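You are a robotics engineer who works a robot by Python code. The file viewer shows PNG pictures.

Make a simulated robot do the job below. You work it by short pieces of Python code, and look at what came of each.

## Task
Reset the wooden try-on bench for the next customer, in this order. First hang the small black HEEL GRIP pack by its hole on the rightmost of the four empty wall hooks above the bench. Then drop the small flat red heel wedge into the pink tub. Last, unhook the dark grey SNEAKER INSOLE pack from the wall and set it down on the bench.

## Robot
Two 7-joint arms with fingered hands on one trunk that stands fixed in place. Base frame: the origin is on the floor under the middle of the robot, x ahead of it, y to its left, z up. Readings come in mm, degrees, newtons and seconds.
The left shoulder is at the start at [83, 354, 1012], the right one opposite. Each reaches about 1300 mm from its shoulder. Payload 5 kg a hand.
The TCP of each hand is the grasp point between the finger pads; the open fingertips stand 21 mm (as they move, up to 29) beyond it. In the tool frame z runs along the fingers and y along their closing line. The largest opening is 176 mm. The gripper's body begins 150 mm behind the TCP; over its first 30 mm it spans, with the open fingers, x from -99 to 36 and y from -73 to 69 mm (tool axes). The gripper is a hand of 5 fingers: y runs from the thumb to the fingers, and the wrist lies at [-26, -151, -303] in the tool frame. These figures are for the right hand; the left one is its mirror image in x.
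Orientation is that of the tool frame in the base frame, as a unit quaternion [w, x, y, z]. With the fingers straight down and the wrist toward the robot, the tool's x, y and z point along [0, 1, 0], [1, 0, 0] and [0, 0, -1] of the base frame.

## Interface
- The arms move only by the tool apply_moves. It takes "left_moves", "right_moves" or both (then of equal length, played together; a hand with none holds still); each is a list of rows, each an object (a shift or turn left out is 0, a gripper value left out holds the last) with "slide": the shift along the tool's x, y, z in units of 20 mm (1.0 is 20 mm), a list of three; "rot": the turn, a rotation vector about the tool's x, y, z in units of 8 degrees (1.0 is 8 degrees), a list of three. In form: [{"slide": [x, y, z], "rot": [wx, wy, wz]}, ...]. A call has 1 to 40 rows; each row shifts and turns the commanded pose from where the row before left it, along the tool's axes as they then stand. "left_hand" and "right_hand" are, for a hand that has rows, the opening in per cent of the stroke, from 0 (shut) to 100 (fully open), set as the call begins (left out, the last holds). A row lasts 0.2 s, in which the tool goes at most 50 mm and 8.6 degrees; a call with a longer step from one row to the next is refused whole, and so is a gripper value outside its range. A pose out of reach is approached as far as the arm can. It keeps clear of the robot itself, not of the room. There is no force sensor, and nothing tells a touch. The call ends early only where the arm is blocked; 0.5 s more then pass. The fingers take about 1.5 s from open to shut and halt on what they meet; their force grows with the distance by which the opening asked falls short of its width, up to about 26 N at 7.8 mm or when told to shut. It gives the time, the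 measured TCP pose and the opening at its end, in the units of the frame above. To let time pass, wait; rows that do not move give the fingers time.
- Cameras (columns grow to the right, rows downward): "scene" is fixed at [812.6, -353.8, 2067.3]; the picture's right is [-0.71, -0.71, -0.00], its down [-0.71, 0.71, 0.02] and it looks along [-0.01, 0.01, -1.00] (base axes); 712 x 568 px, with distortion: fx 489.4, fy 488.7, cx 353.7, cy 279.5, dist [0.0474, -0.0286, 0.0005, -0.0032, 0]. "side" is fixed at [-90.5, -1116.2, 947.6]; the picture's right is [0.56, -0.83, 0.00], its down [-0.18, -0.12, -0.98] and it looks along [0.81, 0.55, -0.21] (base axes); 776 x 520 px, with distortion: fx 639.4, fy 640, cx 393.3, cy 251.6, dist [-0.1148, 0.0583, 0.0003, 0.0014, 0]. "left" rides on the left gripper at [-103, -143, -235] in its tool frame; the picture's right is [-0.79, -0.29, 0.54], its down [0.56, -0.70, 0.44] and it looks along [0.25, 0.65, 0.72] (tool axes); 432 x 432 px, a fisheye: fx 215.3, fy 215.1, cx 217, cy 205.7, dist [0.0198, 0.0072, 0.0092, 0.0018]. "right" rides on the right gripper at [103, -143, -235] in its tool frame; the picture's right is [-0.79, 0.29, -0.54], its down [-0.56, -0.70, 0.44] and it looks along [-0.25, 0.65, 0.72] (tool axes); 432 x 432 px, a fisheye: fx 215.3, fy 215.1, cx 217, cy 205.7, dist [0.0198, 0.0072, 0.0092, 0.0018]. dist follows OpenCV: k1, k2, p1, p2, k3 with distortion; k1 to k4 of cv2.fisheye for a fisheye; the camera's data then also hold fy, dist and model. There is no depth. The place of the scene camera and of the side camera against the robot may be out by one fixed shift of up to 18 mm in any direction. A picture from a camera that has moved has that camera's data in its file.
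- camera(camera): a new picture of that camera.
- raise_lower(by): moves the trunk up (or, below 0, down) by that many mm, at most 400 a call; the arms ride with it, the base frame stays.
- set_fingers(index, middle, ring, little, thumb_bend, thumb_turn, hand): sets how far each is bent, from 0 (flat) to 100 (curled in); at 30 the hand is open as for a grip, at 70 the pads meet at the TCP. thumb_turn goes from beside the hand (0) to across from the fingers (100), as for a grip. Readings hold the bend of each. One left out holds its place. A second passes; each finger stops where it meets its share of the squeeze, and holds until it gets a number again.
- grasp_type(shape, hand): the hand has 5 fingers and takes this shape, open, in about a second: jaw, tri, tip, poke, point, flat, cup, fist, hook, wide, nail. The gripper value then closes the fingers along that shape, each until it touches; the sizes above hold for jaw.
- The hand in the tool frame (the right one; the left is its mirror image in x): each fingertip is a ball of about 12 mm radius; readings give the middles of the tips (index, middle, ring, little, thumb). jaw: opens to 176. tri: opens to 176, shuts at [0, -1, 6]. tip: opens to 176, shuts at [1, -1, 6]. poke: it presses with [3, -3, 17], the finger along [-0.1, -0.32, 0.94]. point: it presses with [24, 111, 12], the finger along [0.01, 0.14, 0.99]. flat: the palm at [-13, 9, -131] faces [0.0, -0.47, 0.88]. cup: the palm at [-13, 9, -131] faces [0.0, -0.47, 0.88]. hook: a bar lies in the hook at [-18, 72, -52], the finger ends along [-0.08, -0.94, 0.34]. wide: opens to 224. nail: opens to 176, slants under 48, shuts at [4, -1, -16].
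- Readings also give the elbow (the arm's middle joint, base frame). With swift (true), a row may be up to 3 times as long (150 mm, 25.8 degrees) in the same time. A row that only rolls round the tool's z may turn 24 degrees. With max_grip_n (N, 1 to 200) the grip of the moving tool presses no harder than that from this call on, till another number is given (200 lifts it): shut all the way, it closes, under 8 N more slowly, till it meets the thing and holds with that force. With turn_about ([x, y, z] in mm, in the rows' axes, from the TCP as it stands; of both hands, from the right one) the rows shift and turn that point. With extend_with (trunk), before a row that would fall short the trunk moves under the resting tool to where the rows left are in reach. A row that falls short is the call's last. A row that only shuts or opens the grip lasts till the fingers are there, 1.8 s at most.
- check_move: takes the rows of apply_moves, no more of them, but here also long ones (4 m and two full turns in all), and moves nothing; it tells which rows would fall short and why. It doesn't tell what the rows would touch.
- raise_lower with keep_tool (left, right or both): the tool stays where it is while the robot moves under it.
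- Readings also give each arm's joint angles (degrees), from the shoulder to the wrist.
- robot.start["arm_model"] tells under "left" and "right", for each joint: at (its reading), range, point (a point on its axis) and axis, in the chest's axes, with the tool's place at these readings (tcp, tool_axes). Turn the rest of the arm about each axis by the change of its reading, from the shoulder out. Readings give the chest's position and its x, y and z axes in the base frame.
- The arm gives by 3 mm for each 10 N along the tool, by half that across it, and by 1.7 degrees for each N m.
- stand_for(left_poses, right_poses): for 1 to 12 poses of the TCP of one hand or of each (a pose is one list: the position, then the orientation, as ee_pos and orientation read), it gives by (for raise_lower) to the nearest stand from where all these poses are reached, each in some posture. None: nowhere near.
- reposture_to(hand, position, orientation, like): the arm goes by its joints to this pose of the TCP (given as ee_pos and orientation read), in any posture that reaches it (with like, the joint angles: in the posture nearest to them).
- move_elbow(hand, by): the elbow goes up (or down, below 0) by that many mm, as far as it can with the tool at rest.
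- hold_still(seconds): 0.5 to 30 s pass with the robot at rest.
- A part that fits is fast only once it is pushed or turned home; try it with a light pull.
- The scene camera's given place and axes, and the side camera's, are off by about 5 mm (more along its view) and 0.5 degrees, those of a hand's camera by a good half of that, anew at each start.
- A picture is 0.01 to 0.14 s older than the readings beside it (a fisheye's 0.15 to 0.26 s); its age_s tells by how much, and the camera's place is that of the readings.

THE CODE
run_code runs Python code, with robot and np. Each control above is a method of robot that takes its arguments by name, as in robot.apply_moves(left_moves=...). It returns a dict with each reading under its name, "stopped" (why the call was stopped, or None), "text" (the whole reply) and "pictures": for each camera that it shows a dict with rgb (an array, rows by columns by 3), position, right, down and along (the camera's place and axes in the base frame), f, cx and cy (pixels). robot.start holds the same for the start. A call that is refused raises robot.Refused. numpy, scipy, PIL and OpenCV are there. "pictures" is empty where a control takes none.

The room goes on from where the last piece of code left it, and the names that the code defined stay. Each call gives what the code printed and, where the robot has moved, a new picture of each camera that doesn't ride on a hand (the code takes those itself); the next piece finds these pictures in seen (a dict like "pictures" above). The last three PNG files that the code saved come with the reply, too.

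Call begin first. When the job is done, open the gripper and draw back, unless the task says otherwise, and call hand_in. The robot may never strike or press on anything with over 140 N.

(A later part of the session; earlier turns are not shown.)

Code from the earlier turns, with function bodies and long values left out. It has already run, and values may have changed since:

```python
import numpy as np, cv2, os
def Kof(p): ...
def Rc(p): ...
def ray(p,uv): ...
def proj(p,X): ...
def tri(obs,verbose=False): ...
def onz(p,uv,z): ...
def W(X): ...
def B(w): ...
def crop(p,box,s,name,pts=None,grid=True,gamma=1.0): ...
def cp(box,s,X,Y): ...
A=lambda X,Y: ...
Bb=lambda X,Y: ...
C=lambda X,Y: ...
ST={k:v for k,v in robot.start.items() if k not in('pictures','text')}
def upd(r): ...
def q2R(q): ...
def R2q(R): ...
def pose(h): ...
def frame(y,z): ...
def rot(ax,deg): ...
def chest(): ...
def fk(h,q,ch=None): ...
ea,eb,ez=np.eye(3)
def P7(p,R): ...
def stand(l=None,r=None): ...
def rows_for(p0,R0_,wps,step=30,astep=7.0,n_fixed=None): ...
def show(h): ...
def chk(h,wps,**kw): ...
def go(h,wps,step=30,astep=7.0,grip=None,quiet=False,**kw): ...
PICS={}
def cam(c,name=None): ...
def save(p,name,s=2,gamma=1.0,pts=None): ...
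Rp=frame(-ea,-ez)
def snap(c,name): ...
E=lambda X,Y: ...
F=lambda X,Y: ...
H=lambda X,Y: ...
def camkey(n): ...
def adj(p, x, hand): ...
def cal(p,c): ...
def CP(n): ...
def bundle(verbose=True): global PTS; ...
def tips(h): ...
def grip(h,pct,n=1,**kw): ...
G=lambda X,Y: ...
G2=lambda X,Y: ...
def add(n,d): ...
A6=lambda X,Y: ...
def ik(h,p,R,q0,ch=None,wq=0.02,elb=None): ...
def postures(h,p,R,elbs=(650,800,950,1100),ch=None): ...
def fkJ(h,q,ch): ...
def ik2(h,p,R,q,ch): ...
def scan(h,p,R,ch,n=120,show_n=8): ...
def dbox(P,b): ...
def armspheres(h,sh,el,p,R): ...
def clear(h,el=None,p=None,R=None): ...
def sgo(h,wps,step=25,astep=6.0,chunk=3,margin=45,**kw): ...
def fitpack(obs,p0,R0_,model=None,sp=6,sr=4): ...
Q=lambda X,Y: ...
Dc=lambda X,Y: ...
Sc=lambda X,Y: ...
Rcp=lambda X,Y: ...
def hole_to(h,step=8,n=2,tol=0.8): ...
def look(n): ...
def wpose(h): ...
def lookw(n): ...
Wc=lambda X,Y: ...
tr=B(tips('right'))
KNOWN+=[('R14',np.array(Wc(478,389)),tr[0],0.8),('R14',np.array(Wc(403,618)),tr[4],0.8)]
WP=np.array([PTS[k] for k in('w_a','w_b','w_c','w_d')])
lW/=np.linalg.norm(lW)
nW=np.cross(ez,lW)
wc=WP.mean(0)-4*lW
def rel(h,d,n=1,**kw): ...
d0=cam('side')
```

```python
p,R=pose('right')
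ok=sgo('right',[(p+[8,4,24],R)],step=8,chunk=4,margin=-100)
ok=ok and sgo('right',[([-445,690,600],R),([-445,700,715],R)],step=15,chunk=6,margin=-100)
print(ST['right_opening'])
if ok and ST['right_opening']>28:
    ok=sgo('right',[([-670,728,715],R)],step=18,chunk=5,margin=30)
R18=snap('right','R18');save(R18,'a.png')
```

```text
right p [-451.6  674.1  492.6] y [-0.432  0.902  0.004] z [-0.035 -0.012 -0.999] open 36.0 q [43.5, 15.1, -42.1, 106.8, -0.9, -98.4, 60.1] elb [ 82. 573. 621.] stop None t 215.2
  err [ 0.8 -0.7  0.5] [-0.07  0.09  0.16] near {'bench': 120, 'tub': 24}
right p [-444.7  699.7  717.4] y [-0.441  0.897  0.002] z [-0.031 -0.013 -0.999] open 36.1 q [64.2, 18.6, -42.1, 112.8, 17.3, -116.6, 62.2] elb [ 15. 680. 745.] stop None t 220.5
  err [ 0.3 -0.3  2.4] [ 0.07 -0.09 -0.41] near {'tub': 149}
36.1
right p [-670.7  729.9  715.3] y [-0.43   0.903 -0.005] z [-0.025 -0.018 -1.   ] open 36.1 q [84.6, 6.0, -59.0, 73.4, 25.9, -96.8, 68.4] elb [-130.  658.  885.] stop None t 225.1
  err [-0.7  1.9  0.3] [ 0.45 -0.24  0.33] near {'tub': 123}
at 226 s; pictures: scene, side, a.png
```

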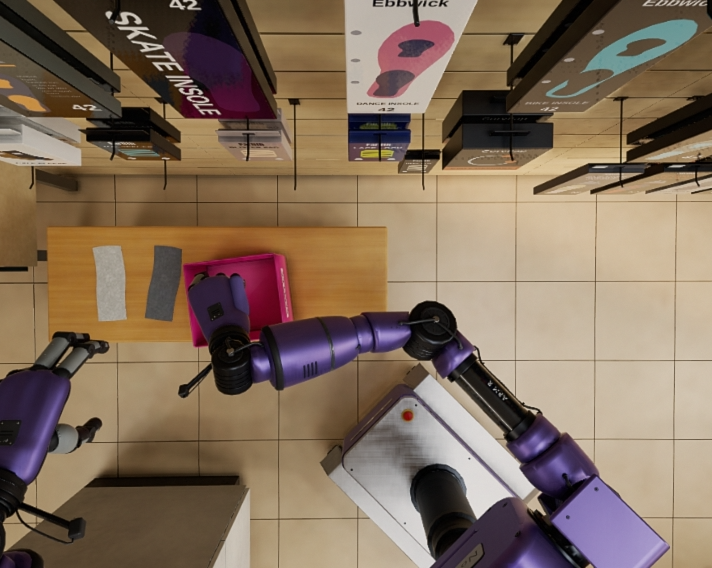

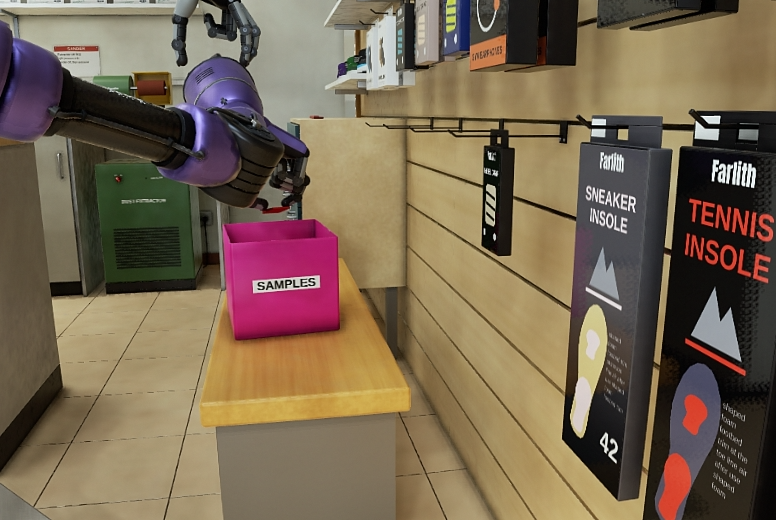

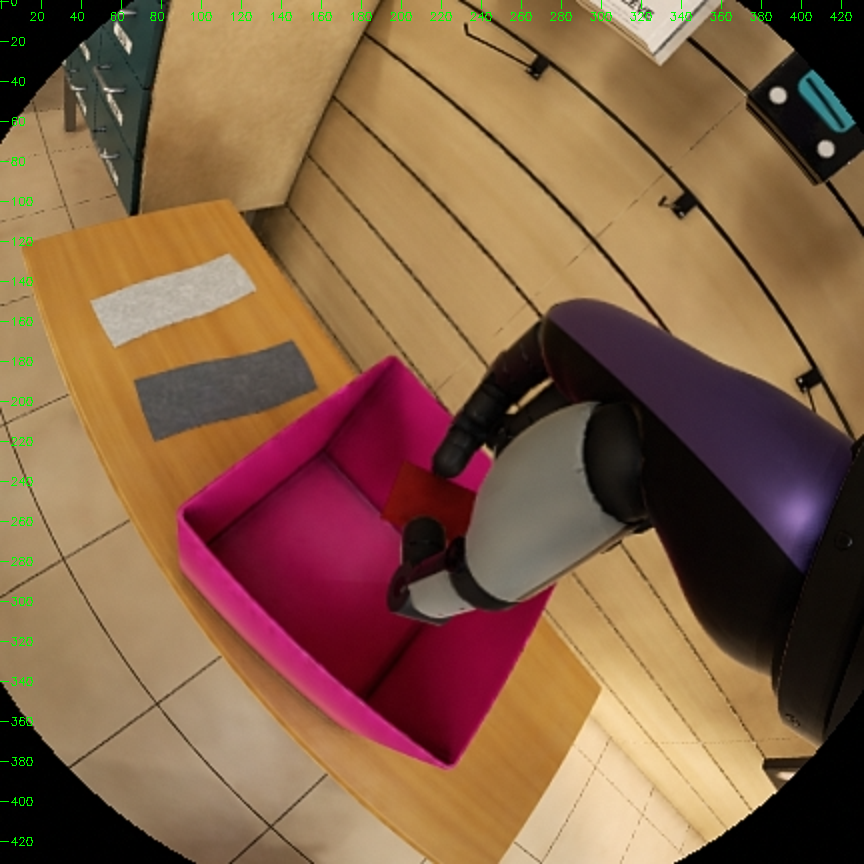

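```python
p,R=pose('right')
ok=sgo('right',[([-668,727,610],R)],step=18,chunk=6,margin=-100)
grip('right',38,4)
upd(robot.hold_still(seconds=1.0))
ok=sgo('right',[([-668,727,740],R)],step=22,chunk=6,margin=-100)
R19=snap('right','R19');save(R19,'a.png',gamma=0.7)
```

```text
right p [-667.6  726.8  610.3] y [-0.431  0.902  0.005] z [-0.037 -0.012 -0.999] open 35.0 q [77.8, 6.8, -61.4, 73.1, 21.5, -90.4, 71.2] elb [-110.  645.  833.] stop None t 227.3
  err [ 0.4 -0.2  0.3] [0. 0. 0.] near {'tub': 18}
right nail open 66.1 [[-0.3, 46.3, 2.9], [-14.8, -6.9, -83.3], [-42.9, -12.6, -97.4], [-62.9, -15.1, -109.6], [0.6, -47.5, 1.2]] [56.0, 93.0, 95.0, 96.0, 55.0, 100.0] None
right p [-669.7  727.1  740.7] y [-0.43   0.903 -0.002] z [-0.031 -0.017 -0.999] open 66.1 q [85.6, 6.1, -58.1, 74.6, 26.3, -98.4, 68.3] elb [-130.  663.  895.] stop None t 232.6
  err [-1.7  0.1  0.7] [ 0.38 -0.15  0.07] near {'tub': 149}
at 233 s; pictures: scene, side, a.png
```

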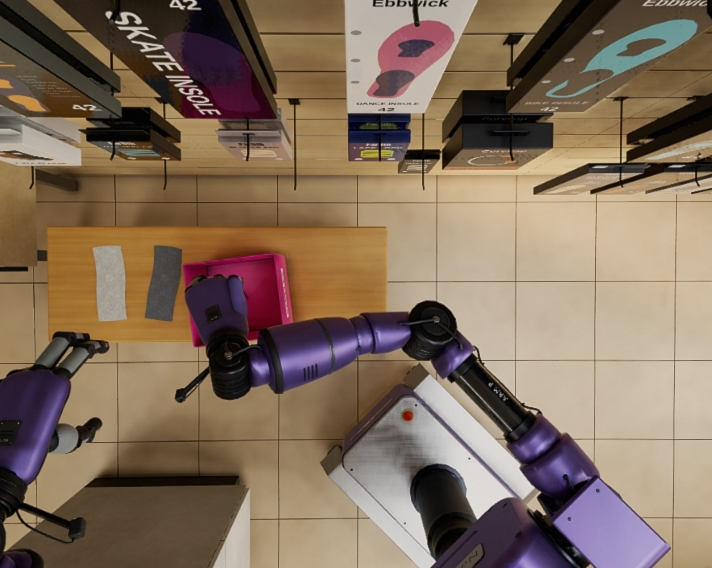

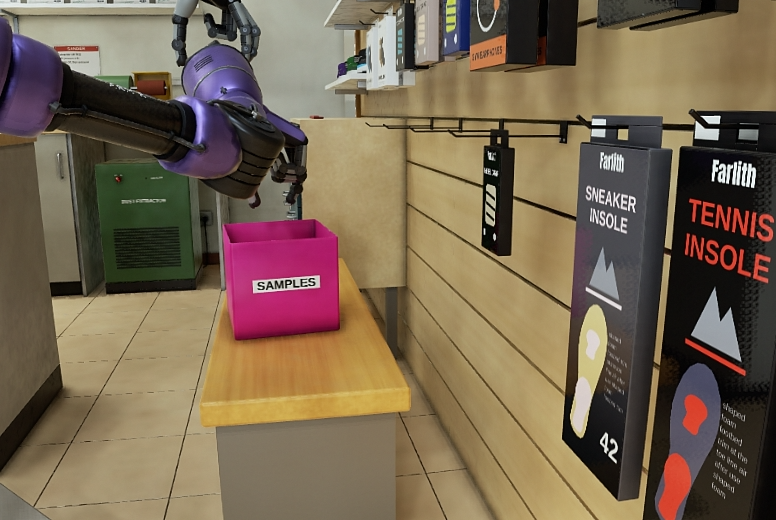

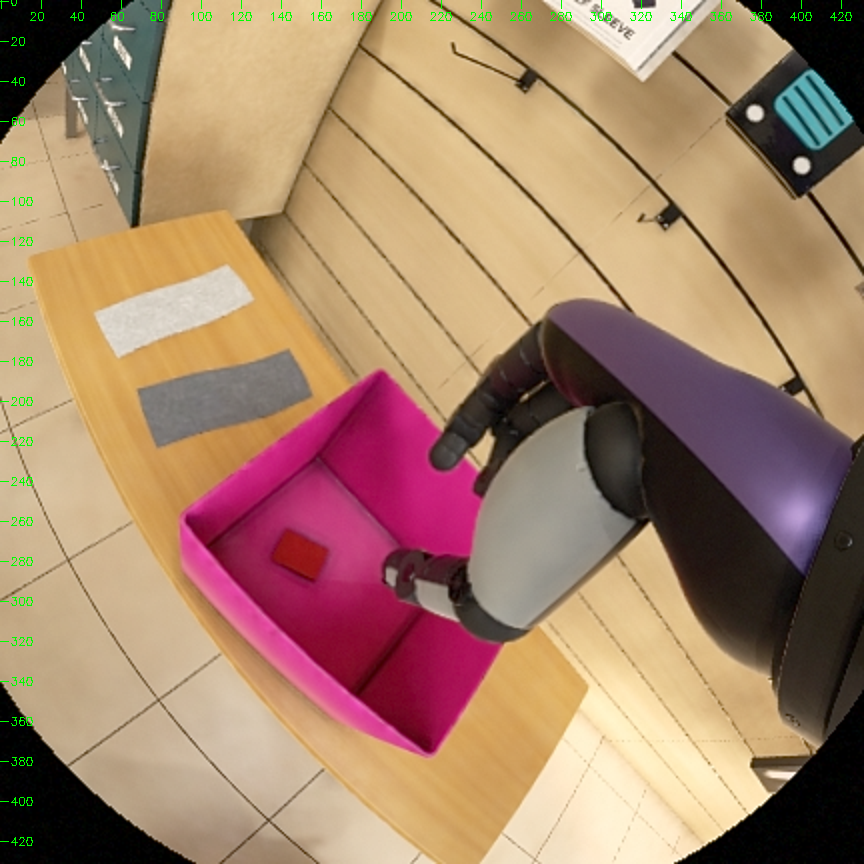

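```python
PICS['D20']=cam('side');PICS['S20']=cam('scene')
crop(PICS['S20'],(520,140,712,210),8,'a.png',gamma=0.6)
crop(PICS['D20'],(550,100,776,190),6,'b.png',gamma=0.6)
crop(PICS['D20'],(550,410,700,520),7,'c.png',gamma=0.6)
```

```text
at 233 s; pictures: a.png, b.png, c.png
```

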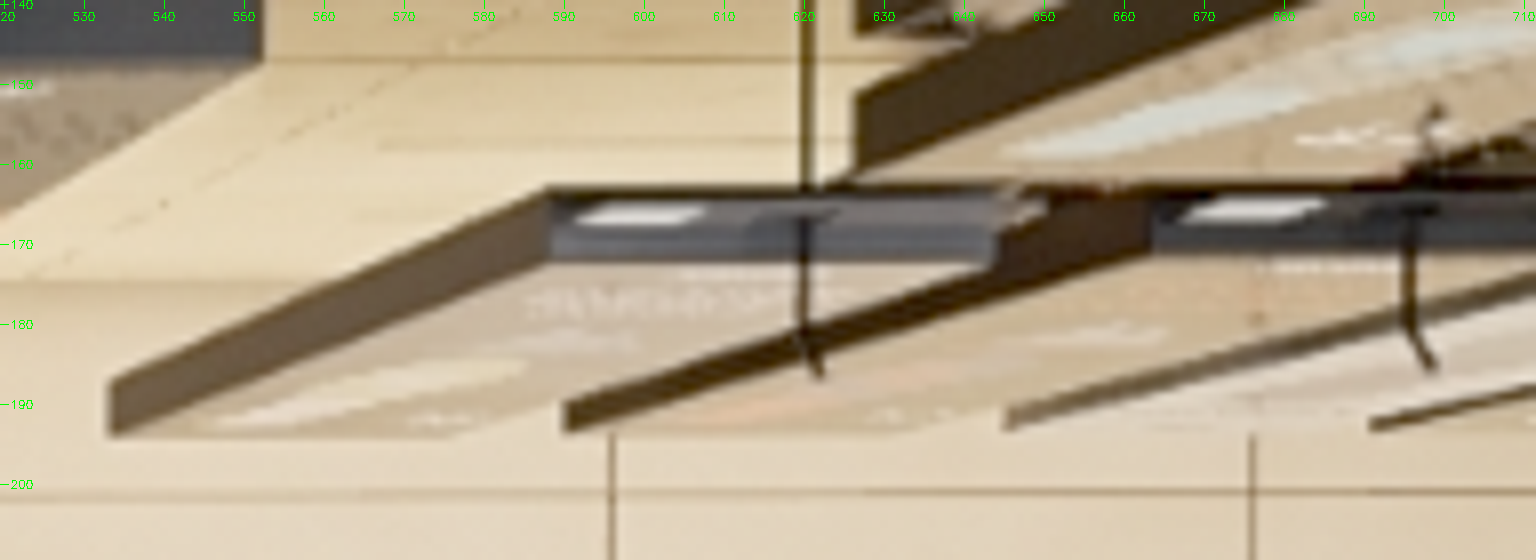

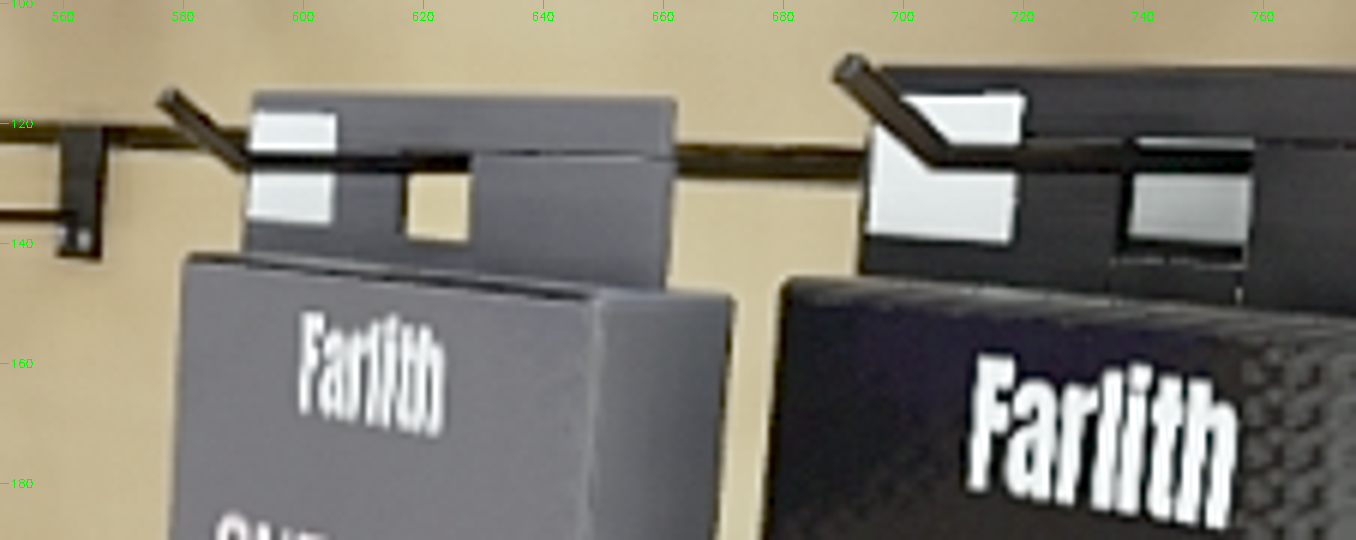

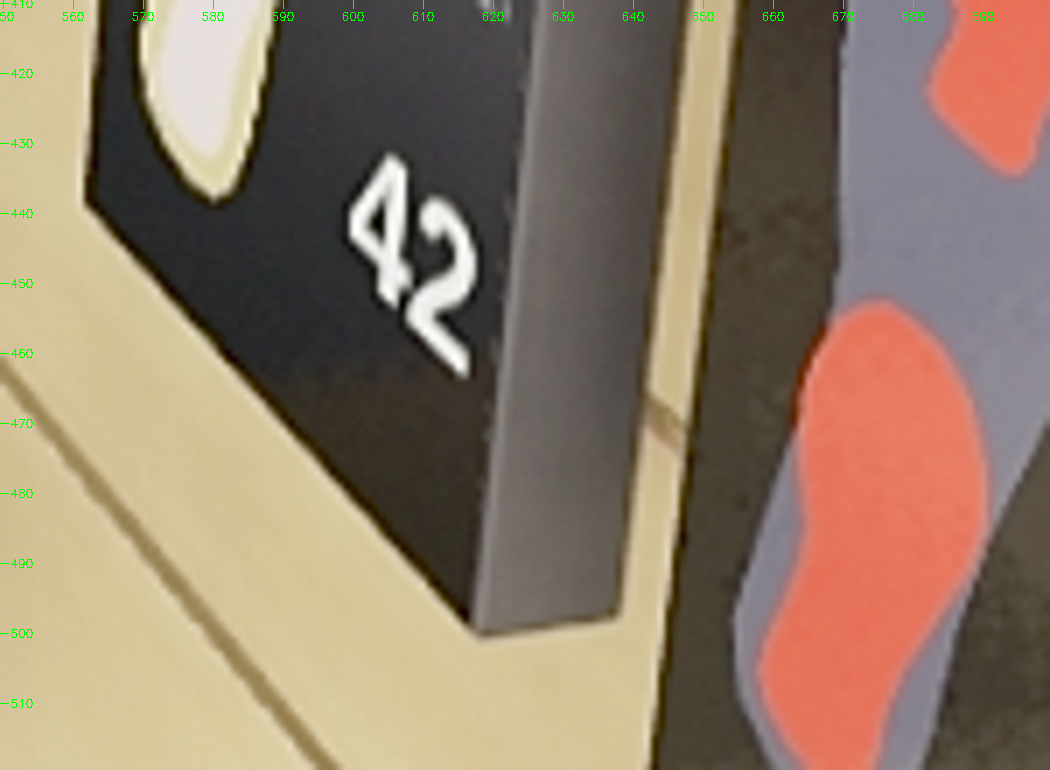

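```python
Sa=lambda X,Y:cp((520,140),8,X,Y);Db=lambda X,Y:cp((550,100),6,X,Y);Dd=lambda X,Y:cp((550,410),7,X,Y)
D,S=CP('D20'),CP('S20');SN={}
for k,(s,d) in dict(ftl=(Sa(549,262),Db(186,256)),ftr=(Sa(997,262),Db(598,298)),fbl=(Sa(108,438),Dd(84,203)),fbr=(Sa(452,437),Dd(476,639)),
   tip=(Sa(820,376),Db(168,99)),bend=(Sa(803,335),Db(240,163)),tabr=(Sa(1050,200),Db(676,100)),t_ftl=(Sa(1151,254),Db(783,281)),t_tip=(Sa(1432,368),Db(850,68))).items():
    SN[k]=W(tri([(S,s),(D,d)],True));print(k,SN[k])
def ona(p,uv,a):
    d=W(ray(p,uv));o=W(p['position']);return o+d*(a-o[0])/d[0]
def onb(p,uv,b):
    d=W(ray(p,uv));o=W(p['position']);return o+d*(b-o[1])/d[1]
print('btr',ona(D,Db(735,298),SN['ftr'][0]),'bbr',ona(D,Dd(619,615),SN['fbr'][0]))
for uv in((404,152),(471,153),(468,242),(402,238)):print('hole',onb(D,Db(*uv),SN['ftr'][1]+9.5))
for lab,R_ in(('thumb-left',frame(ea,eb)),('thumb-right',frame(-ea,eb))):
    print(lab);scan('right',[300,1045,790],R_,chest(),show_n=6)
    print(' pre');scan('right',[300,920,790],R_,chest(),show_n=6)
```

```text
res [[-0.1, 0.1], [0.2, -0.1]]
ftl [ 235.704 1043.053  909.408]
res [[-0.1, 0.1], [0.3, -0.1]]
ftr [ 364.761 1041.841  909.482]
res [[0.0, -0.0], [-0.0, 0.0]]
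fbl [ 233.495 1043.     567.641]
res [[-0.0, 0.0], [0.0, -0.0]]
fbr [ 362.738 1042.242  567.965]
res [[0.0, -0.0], [-0.1, 0.0]]
tip [ 299.825 1005.34   936.504]
res [[-0.0, 0.1], [0.1, -0.0]]
bend [ 299.95  1018.398  926.814]
res [[-0.1, 0.2], [0.5, -0.2]]
tabr [ 362.748 1053.801  937.596]
res [[-0.1, 0.1], [0.4, -0.2]]
t_ftl [ 406.111 1042.898  914.127]
res [[-0.0, 0.0], [0.1, -0.1]]
t_tip [ 468.3   1005.292  941.483]
btr [ 364.761 1064.073  909.345] bbr [ 362.738 1064.741  568.367]
hole [ 292.176 1051.341  928.522]
hole [ 312.234 1051.341  928.792]
hole [ 312.927 1051.341  915.074]
hole [ 293.083 1051.341  914.856]
thumb-left
   margin 20 elb [380. 390. 573.] q [  1.  21.  26. 124. -54. -75. 150.]
   margin 20 elb [477. 441. 640.] q [ -6.  35.  20. 124. 132.  88. -19.]
   margin 14 elb [ 86. 341. 543.] q [ 23.  -9.  48. 124. -58. -41. 125.]
   margin 12 elb [-177.  637. 1073.] q [111.  -6. 135. 124.  58. -55. -53.]
   margin 10 elb [ 267.  766. 1210.] q [ -37.  132.  -15.  124.   34. -105.  -97.]
   margin 8 elb [ 297.  764. 1202.] q [ -36.  128.  -14.  124. -149.  107.   79.]
 pre
   margin 6 elb [325. 247. 550.] q [ -6.   4.  28. 138. -61. -68. 145.]
   margin 6 elb [510. 354. 644.] q [-17.  30.  18. 138. 125.  94. -19.]
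   margin 6 elb [282. 234. 542.] q [ -3.  -1.  31. 138. 119.  63. -38.]
   margin 6 elb [538. 383. 673.] q [-19.  35.  16. 138. -52. -99. 165.]
   margin 4 elb [-204.  605. 1061.] q [ 110.  -11.  143.  138. -119.   63.  137.]
thumb-right
   margin 25 elb [613. 314. 755.] q [-36.  34.  57. 119. -71.  16.  40.]
   margin 25 elb [387. 356. 570.] q [  -1.   16.   67.  119.   83.  -55. -133.]
   margin 25 elb [176. 474. 559.] q [  29.    8.   81.  119.   69.  -86. -142.]
   margin 25 elb [ 497.  630. 1262.] q [ 12. 122. -73. 119. 107.  77. -91.]
   margin 25 elb [598. 312. 733.] q [ -33.   32.   58.  119.  104.  -19. -137.]
   margin 25 elb [386. 357. 570.] q [ -0.  16.  67. 119. -97.  55.  46.]
 pre
   margin 12 elb [629. 191. 807.] q [-49.  23.  59. 132. -49.  11.  18.]
   margin 12 elb [527. 184. 675.] q [-31.  13.  64. 132. -81.  31.  44.]
   margin 12 elb [356. 244. 560.] q [  -6.    4.   74.  132.   87.  -59. -134.]
   margin 12 elb [121. 431. 551.] q [  30.   -0.   93.  132.   74.  -97. -140.]
   margin 12 elb [575. 181. 729.] q [ -39.   18.   61.  132.  106.  -22. -141.]
   margin 12 elb [ 626.  474. 1219.] q [  56.  126. -106.  132.   94.   62. -103.]
at 233 s; pictures: none, as the robot has not moved
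```

```python
RS=frame(-ea,eb)
ok=sgo('right',[([-330,770,740],Rp)],chunk=4)
upd(robot.grasp_type(shape='tri',hand='right'));grip('right',81,2,max_grip_n=20)
chk('right',[([-100,900,745],RS),([298,920,745],RS),([298,1047,745],RS)],step=40,astep=8)
```

```text
right p [-329.9  770.3  738.4] y [-1.    -0.006  0.009] z [-0.009  0.001 -1.   ] open 66.1 q [69.3, 52.0, -42.9, 111.8, 74.2, -76.2, 2.6] elb [260. 773. 869.] stop None t 237.6
  err [ 0.1  0.3 -1.6] [-0.51 -0.04 -0.33] near {'upper': 136, 'insoles': 139}
right tri open 143.3 [[15.1, 84.5, 7.0], [-15.0, 84.1, 7.1], [-44.4, -12.7, -97.9], [-64.3, -15.0, -107.9], [-1.0, -85.1, 5.6]] [38.0, 37.0, 95.0, 96.0, 38.0, 98.0] None
26 every row is in reach
right fingertips at the last pose, as now bent (base frame): [[592.0, -897.0, 732.0], [592.0, -897.0, 762.0], [451.0, -891.0, 791.0], [441.0, -885.0, 811.0], [471.0, -1015.0, 747.0]]
at 240 s; pictures: scene, side
```

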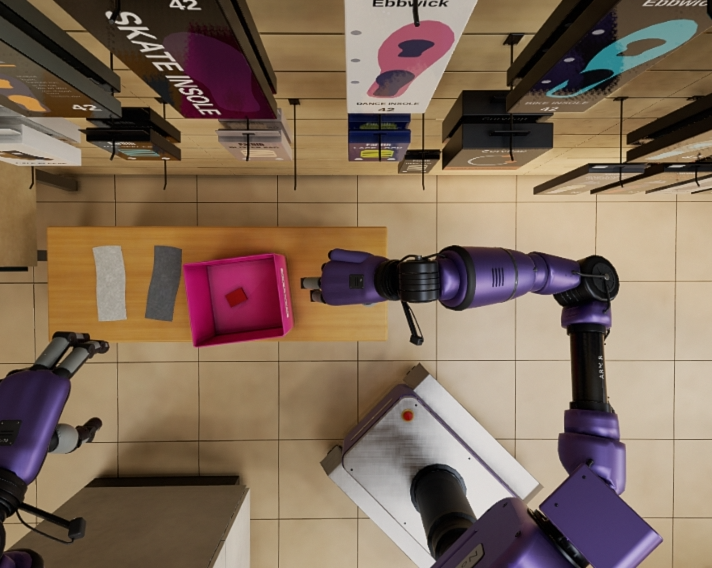

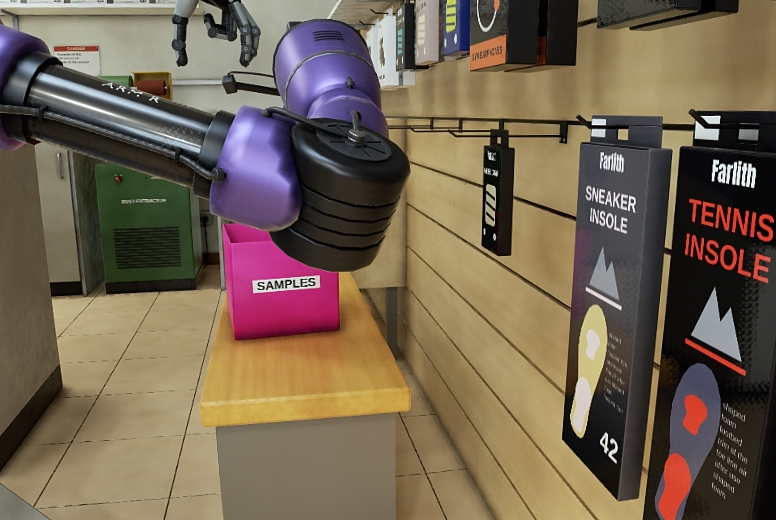

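```python
ok=sgo('right',[([-100,890,745],RS)],chunk=3)
ok=ok and sgo('right',[([297,930,745],RS)],chunk=3)
SP=np.array([[235.2,1042.6,909.4],[364.5,1042.2,909.4],[233.5,1043,568],[362.7,1042.2,568],[235.2,1064.5,909.4],[364.5,1064.3,909.4],[233.5,1064.7,568],[362.7,1064.7,568],[406,1042.9,914],[405,1042.9,745],[363.6,1042.4,745],[234.4,1042.8,745]])
def looks(n):
    snap('right','R'+n);PICS['D'+n]=cam('side');PICS['S'+n]=cam('scene')
    P=B(np.r_[SP,tips('right')[[0,1,4]]])
    crop(PICS['R'+n],(40,100,360,420),3,'a.png',gamma=0.7,pts=proj(CP('R'+n),P))
    crop(PICS['D'+n],(450,200,776,420),4,'b.png',gamma=0.7,pts=proj(CP('D'+n),P))
    crop(PICS['S'+n],(510,140,712,280),6,'c.png',gamma=0.7,pts=proj(CP('S'+n),P))
looks('21')
```

```text
right p [-98.6 888.9 747. ] y [-1.    -0.002  0.006] z [-0.002  1.     0.008] open 143.2 q [37.0, 77.9, -63.2, 140.2, -44.1, -73.0, 15.6] elb [486. 696. 912.] stop None t 245.8
  err [ 1.4 -1.1  2. ] [-0.1  -0.46  0.37] near {}
right p [297.9 928.4 747.1] y [-1.    -0.003 -0.004] z [-0.003  1.    -0.006] open 143.0 q [24.0, 118.5, -91.6, 129.2, -81.4, -82.8, 78.2] elb [ 544.  599. 1230.] stop None t 252.1
  err [ 0.9 -1.6  2.1] [-0.18  0.34 -0.23] near {}
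at 253 s; pictures: scene, side, a.png, b.png, c.png
```

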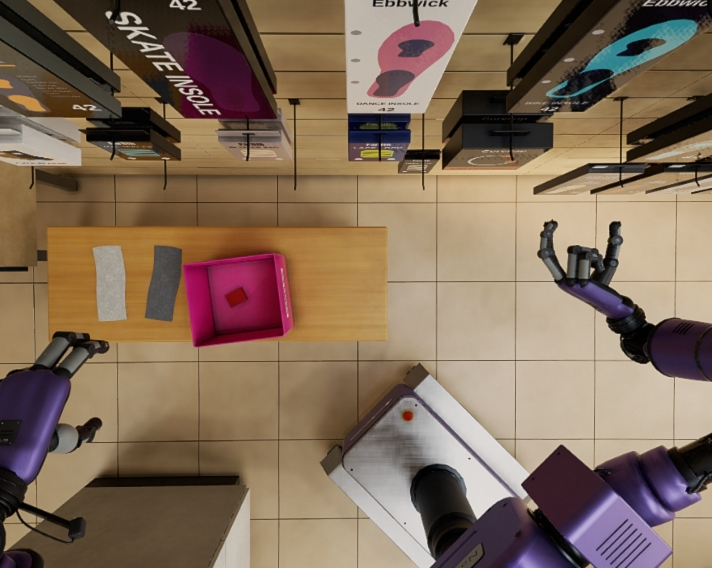

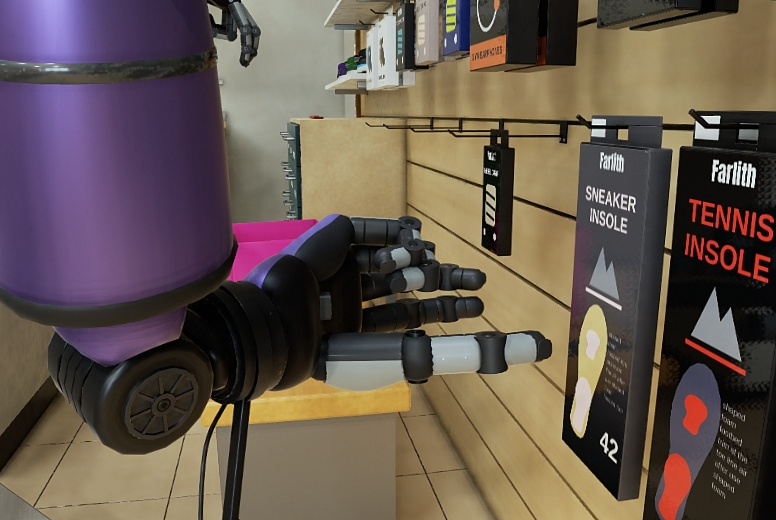

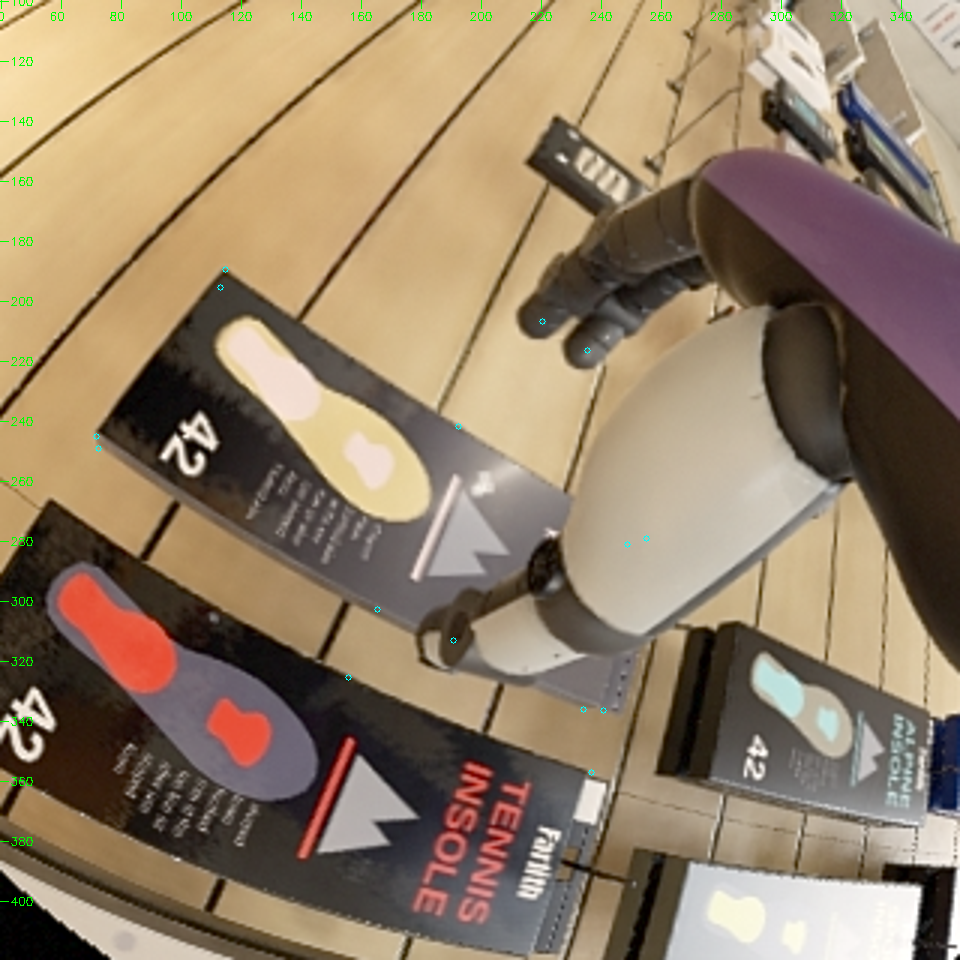

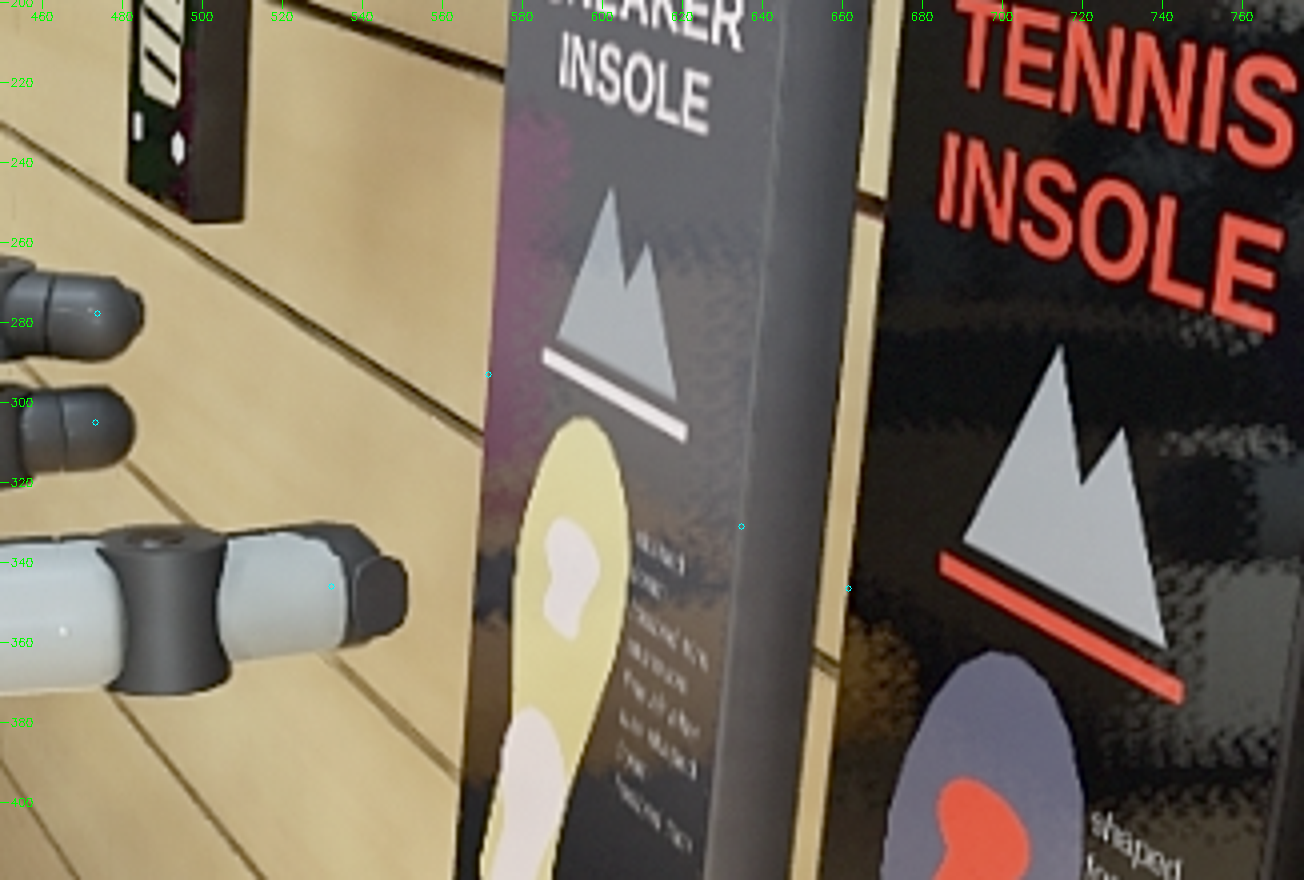

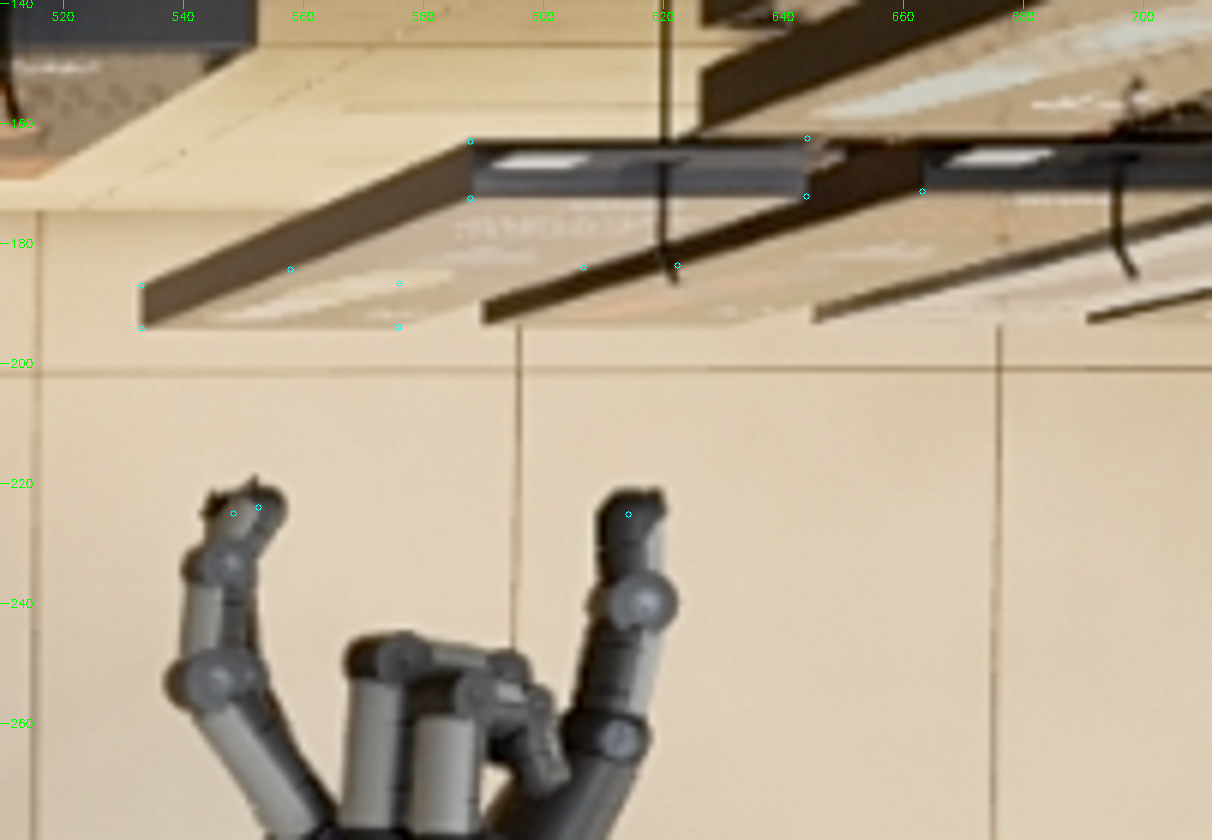

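```python
ok=sgo('right',[([298.5,1010,745],RS)],step=20,chunk=4,margin=-100)
go('right',([298.5,1022,745],RS),step=8)
print(tips('right')[[0,1,4]])
go('right',([298.5,1047.3,745],RS),step=7)
print(tips('right')[[0,1,4]],clear('right'))
looks('22')
```

```text
right p [ 297.5 1009.8  745.4] y [-1.    -0.002  0.002] z [-0.002  1.     0.004] open 143.0 q [25.6, 116.7, -85.2, 121.1, -78.5, -75.6, 83.4] elb [ 546.  609. 1216.] stop None t 255.0
  err [-1.  -0.2  0.4] [-0.1  -0.22  0.09] near {'insoles': 70}
right p [ 298.6 1022.4  745.4] y [-1.    -0.002  0.001] z [-0.002  1.     0.001] open 143.0 q [25.8, 116.4, -84.3, 119.7, -78.2, -74.3, 84.2] elb [ 548.  609. 1215.] stop None t 255.7
  err [0.1 0.4 0.4] [-0.1  -0.07  0.03]
[[ 215.691 1029.275  731.254]
 [ 214.708 1029.133  761.754]
 [ 384.301 1027.861  744.861]]
right p [ 298.4 1046.4  743.3] y [-1.    -0.     0.001] z [-0.     1.    -0.008] open 143.0 q [26.0, 115.9, -82.4, 117.2, -77.8, -71.6, 86.1] elb [ 548.  608. 1209.] stop None t 257.0
  err [-0.1 -0.9 -1.7] [-0.03  0.47  0.07]
[[ 215.478 1053.22   729.144]
 [ 214.515 1053.368  759.645]
 [ 384.096 1051.714  742.653]] {'counter': 1056.2594778687842, 'bench': 521.5203383737705, 'tub': 750.3169620089022, 'wall': 236.39004919517765, 'upper': 187.0531594533158, 'insoles': 33.39004919517765, 'hook4': 399.85394231796596, 'hook3': 689.7047528559156, 'sidecam': 250.75165199243645, 'heel': 373.2271491401121}
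at 257 s; pictures: scene, side, a.png, b.png, c.png
```

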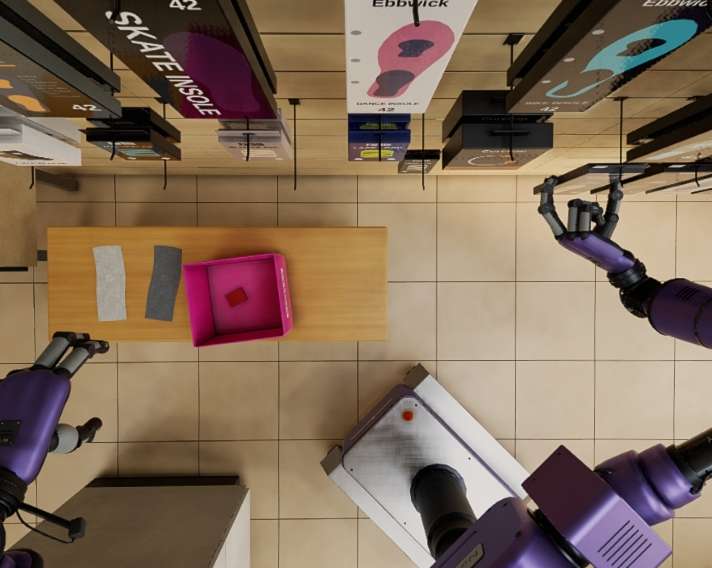

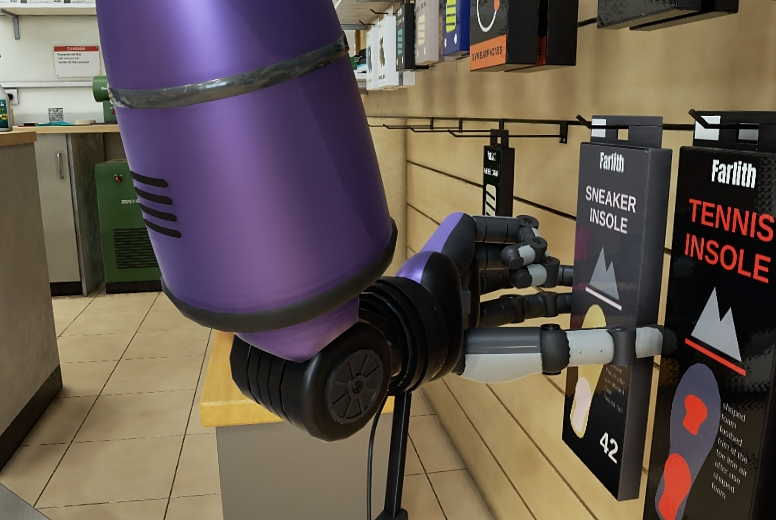

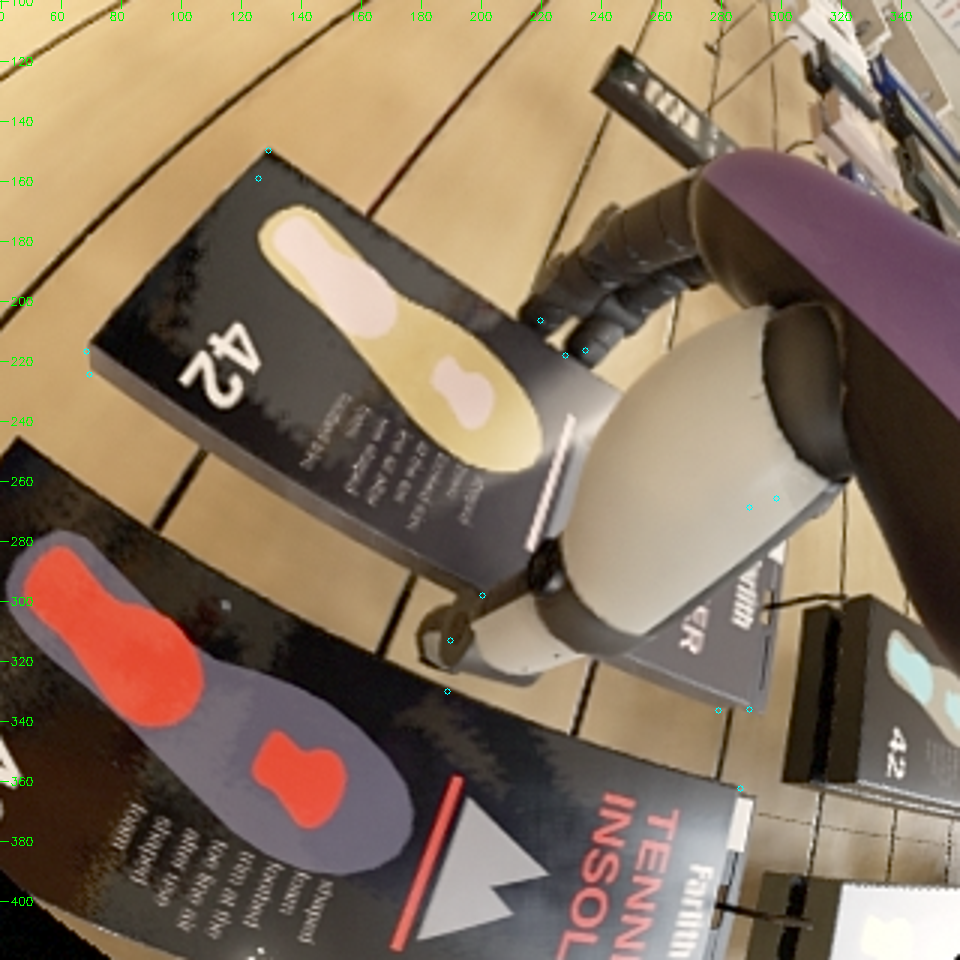

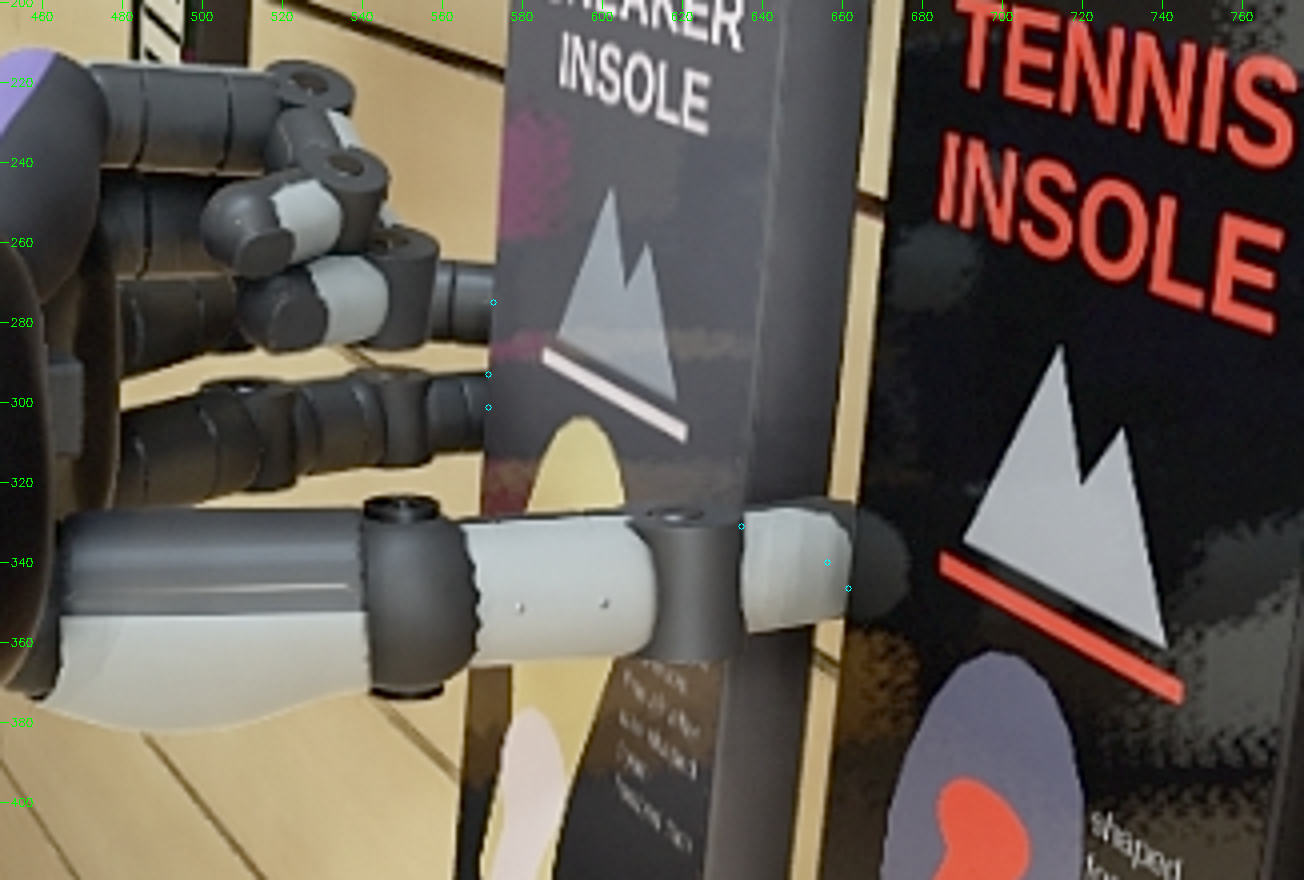

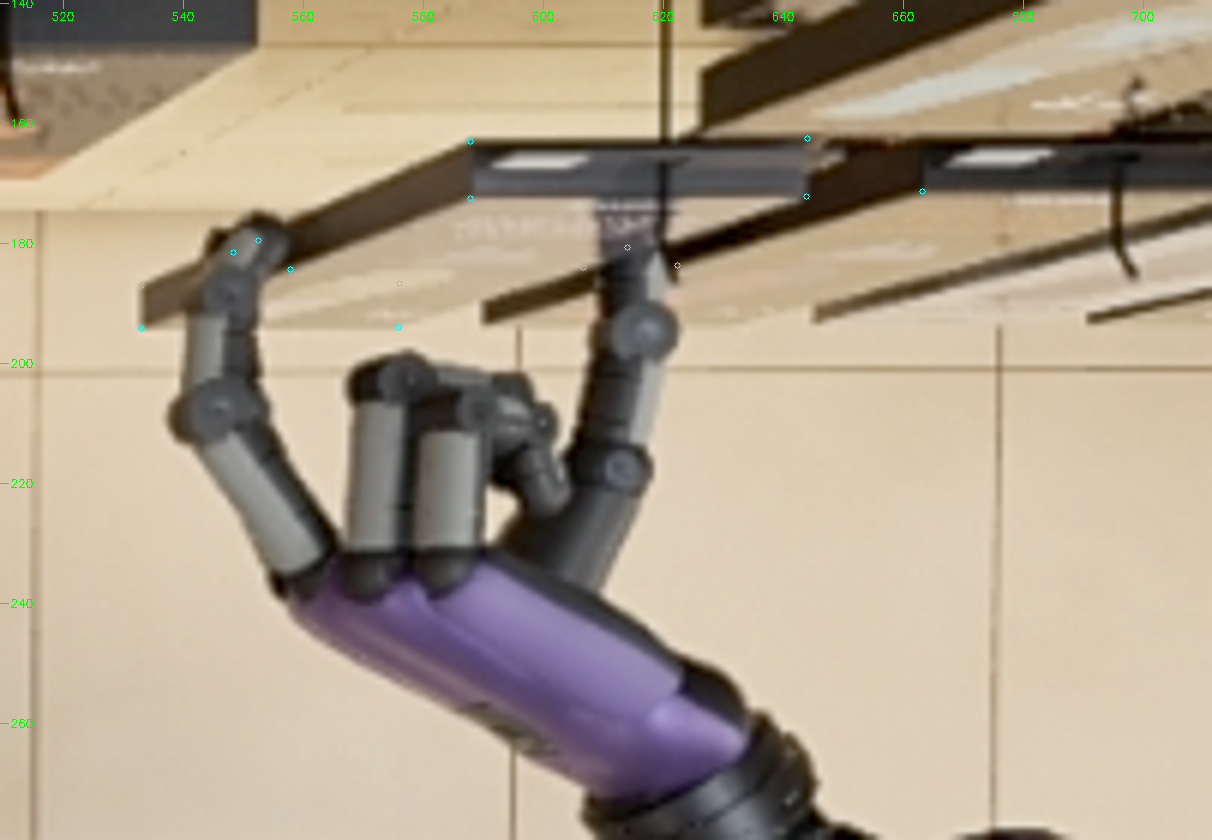

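```python
rel('right',[0,-1.2,0])
grip('right',0,1,max_grip_n=20)
upd(robot.hold_still(seconds=0.8));show('right');print(tips('right')[[0,1,4]])
pG,RG=pose('right')
rel('right',[0,0,4.5])
def lookh(n):
    snap('right','R'+n);PICS['D'+n]=cam('side');PICS['S'+n]=cam('scene')
    crop(PICS['R'+n],(40,100,360,420),3,'a.png',gamma=0.7)
    crop(PICS['D'+n],(500,85,720,185),6,'b.png',gamma=0.6)
    crop(PICS['S'+n],(510,140,712,280),6,'c.png',gamma=0.7)
lookh('23')
```

```text
right p [ 298.3 1046.3  743.4] y [-1.    -0.     0.001] z [-0.     1.    -0.008] open 143.0 q [26.0, 115.9, -82.4, 117.2, -77.7, -71.6, 86.1] elb [ 548.  608. 1209.] stop None t 257.7
right tri open 123.6 [[14.7, 74.0, 7.1], [-14.5, 74.7, 7.2], [-42.7, -11.7, -107.0], [-63.4, -13.2, -116.1], [0.8, -73.6, 5.7]] [42.0, 42.0, 98.0, 100.0, 42.0, 99.0] None
right p [ 298.4 1046.2  743.7] y [-1.     0.     0.002] z [ 0.     1.    -0.007] open 123.6 q [26.0, 115.9, -82.4, 117.2, -77.8, -71.7, 86.1] elb [ 548.  608. 1209.] stop None t 260.0
[[ 224.374 1053.238  729.082]
 [ 224.326 1053.242  758.782]
 [ 371.998 1051.926  742.732]]
right p [ 297.4 1046.2  747. ] y [-1.    -0.     0.001] z [-0.     1.    -0.008] open 123.5 q [26.1, 116.4, -82.3, 117.7, -77.7, -71.5, 86.1] elb [ 548.  605. 1214.] stop None t 260.8
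at 261 s; pictures: scene, side, a.png, b.png, c.png
```

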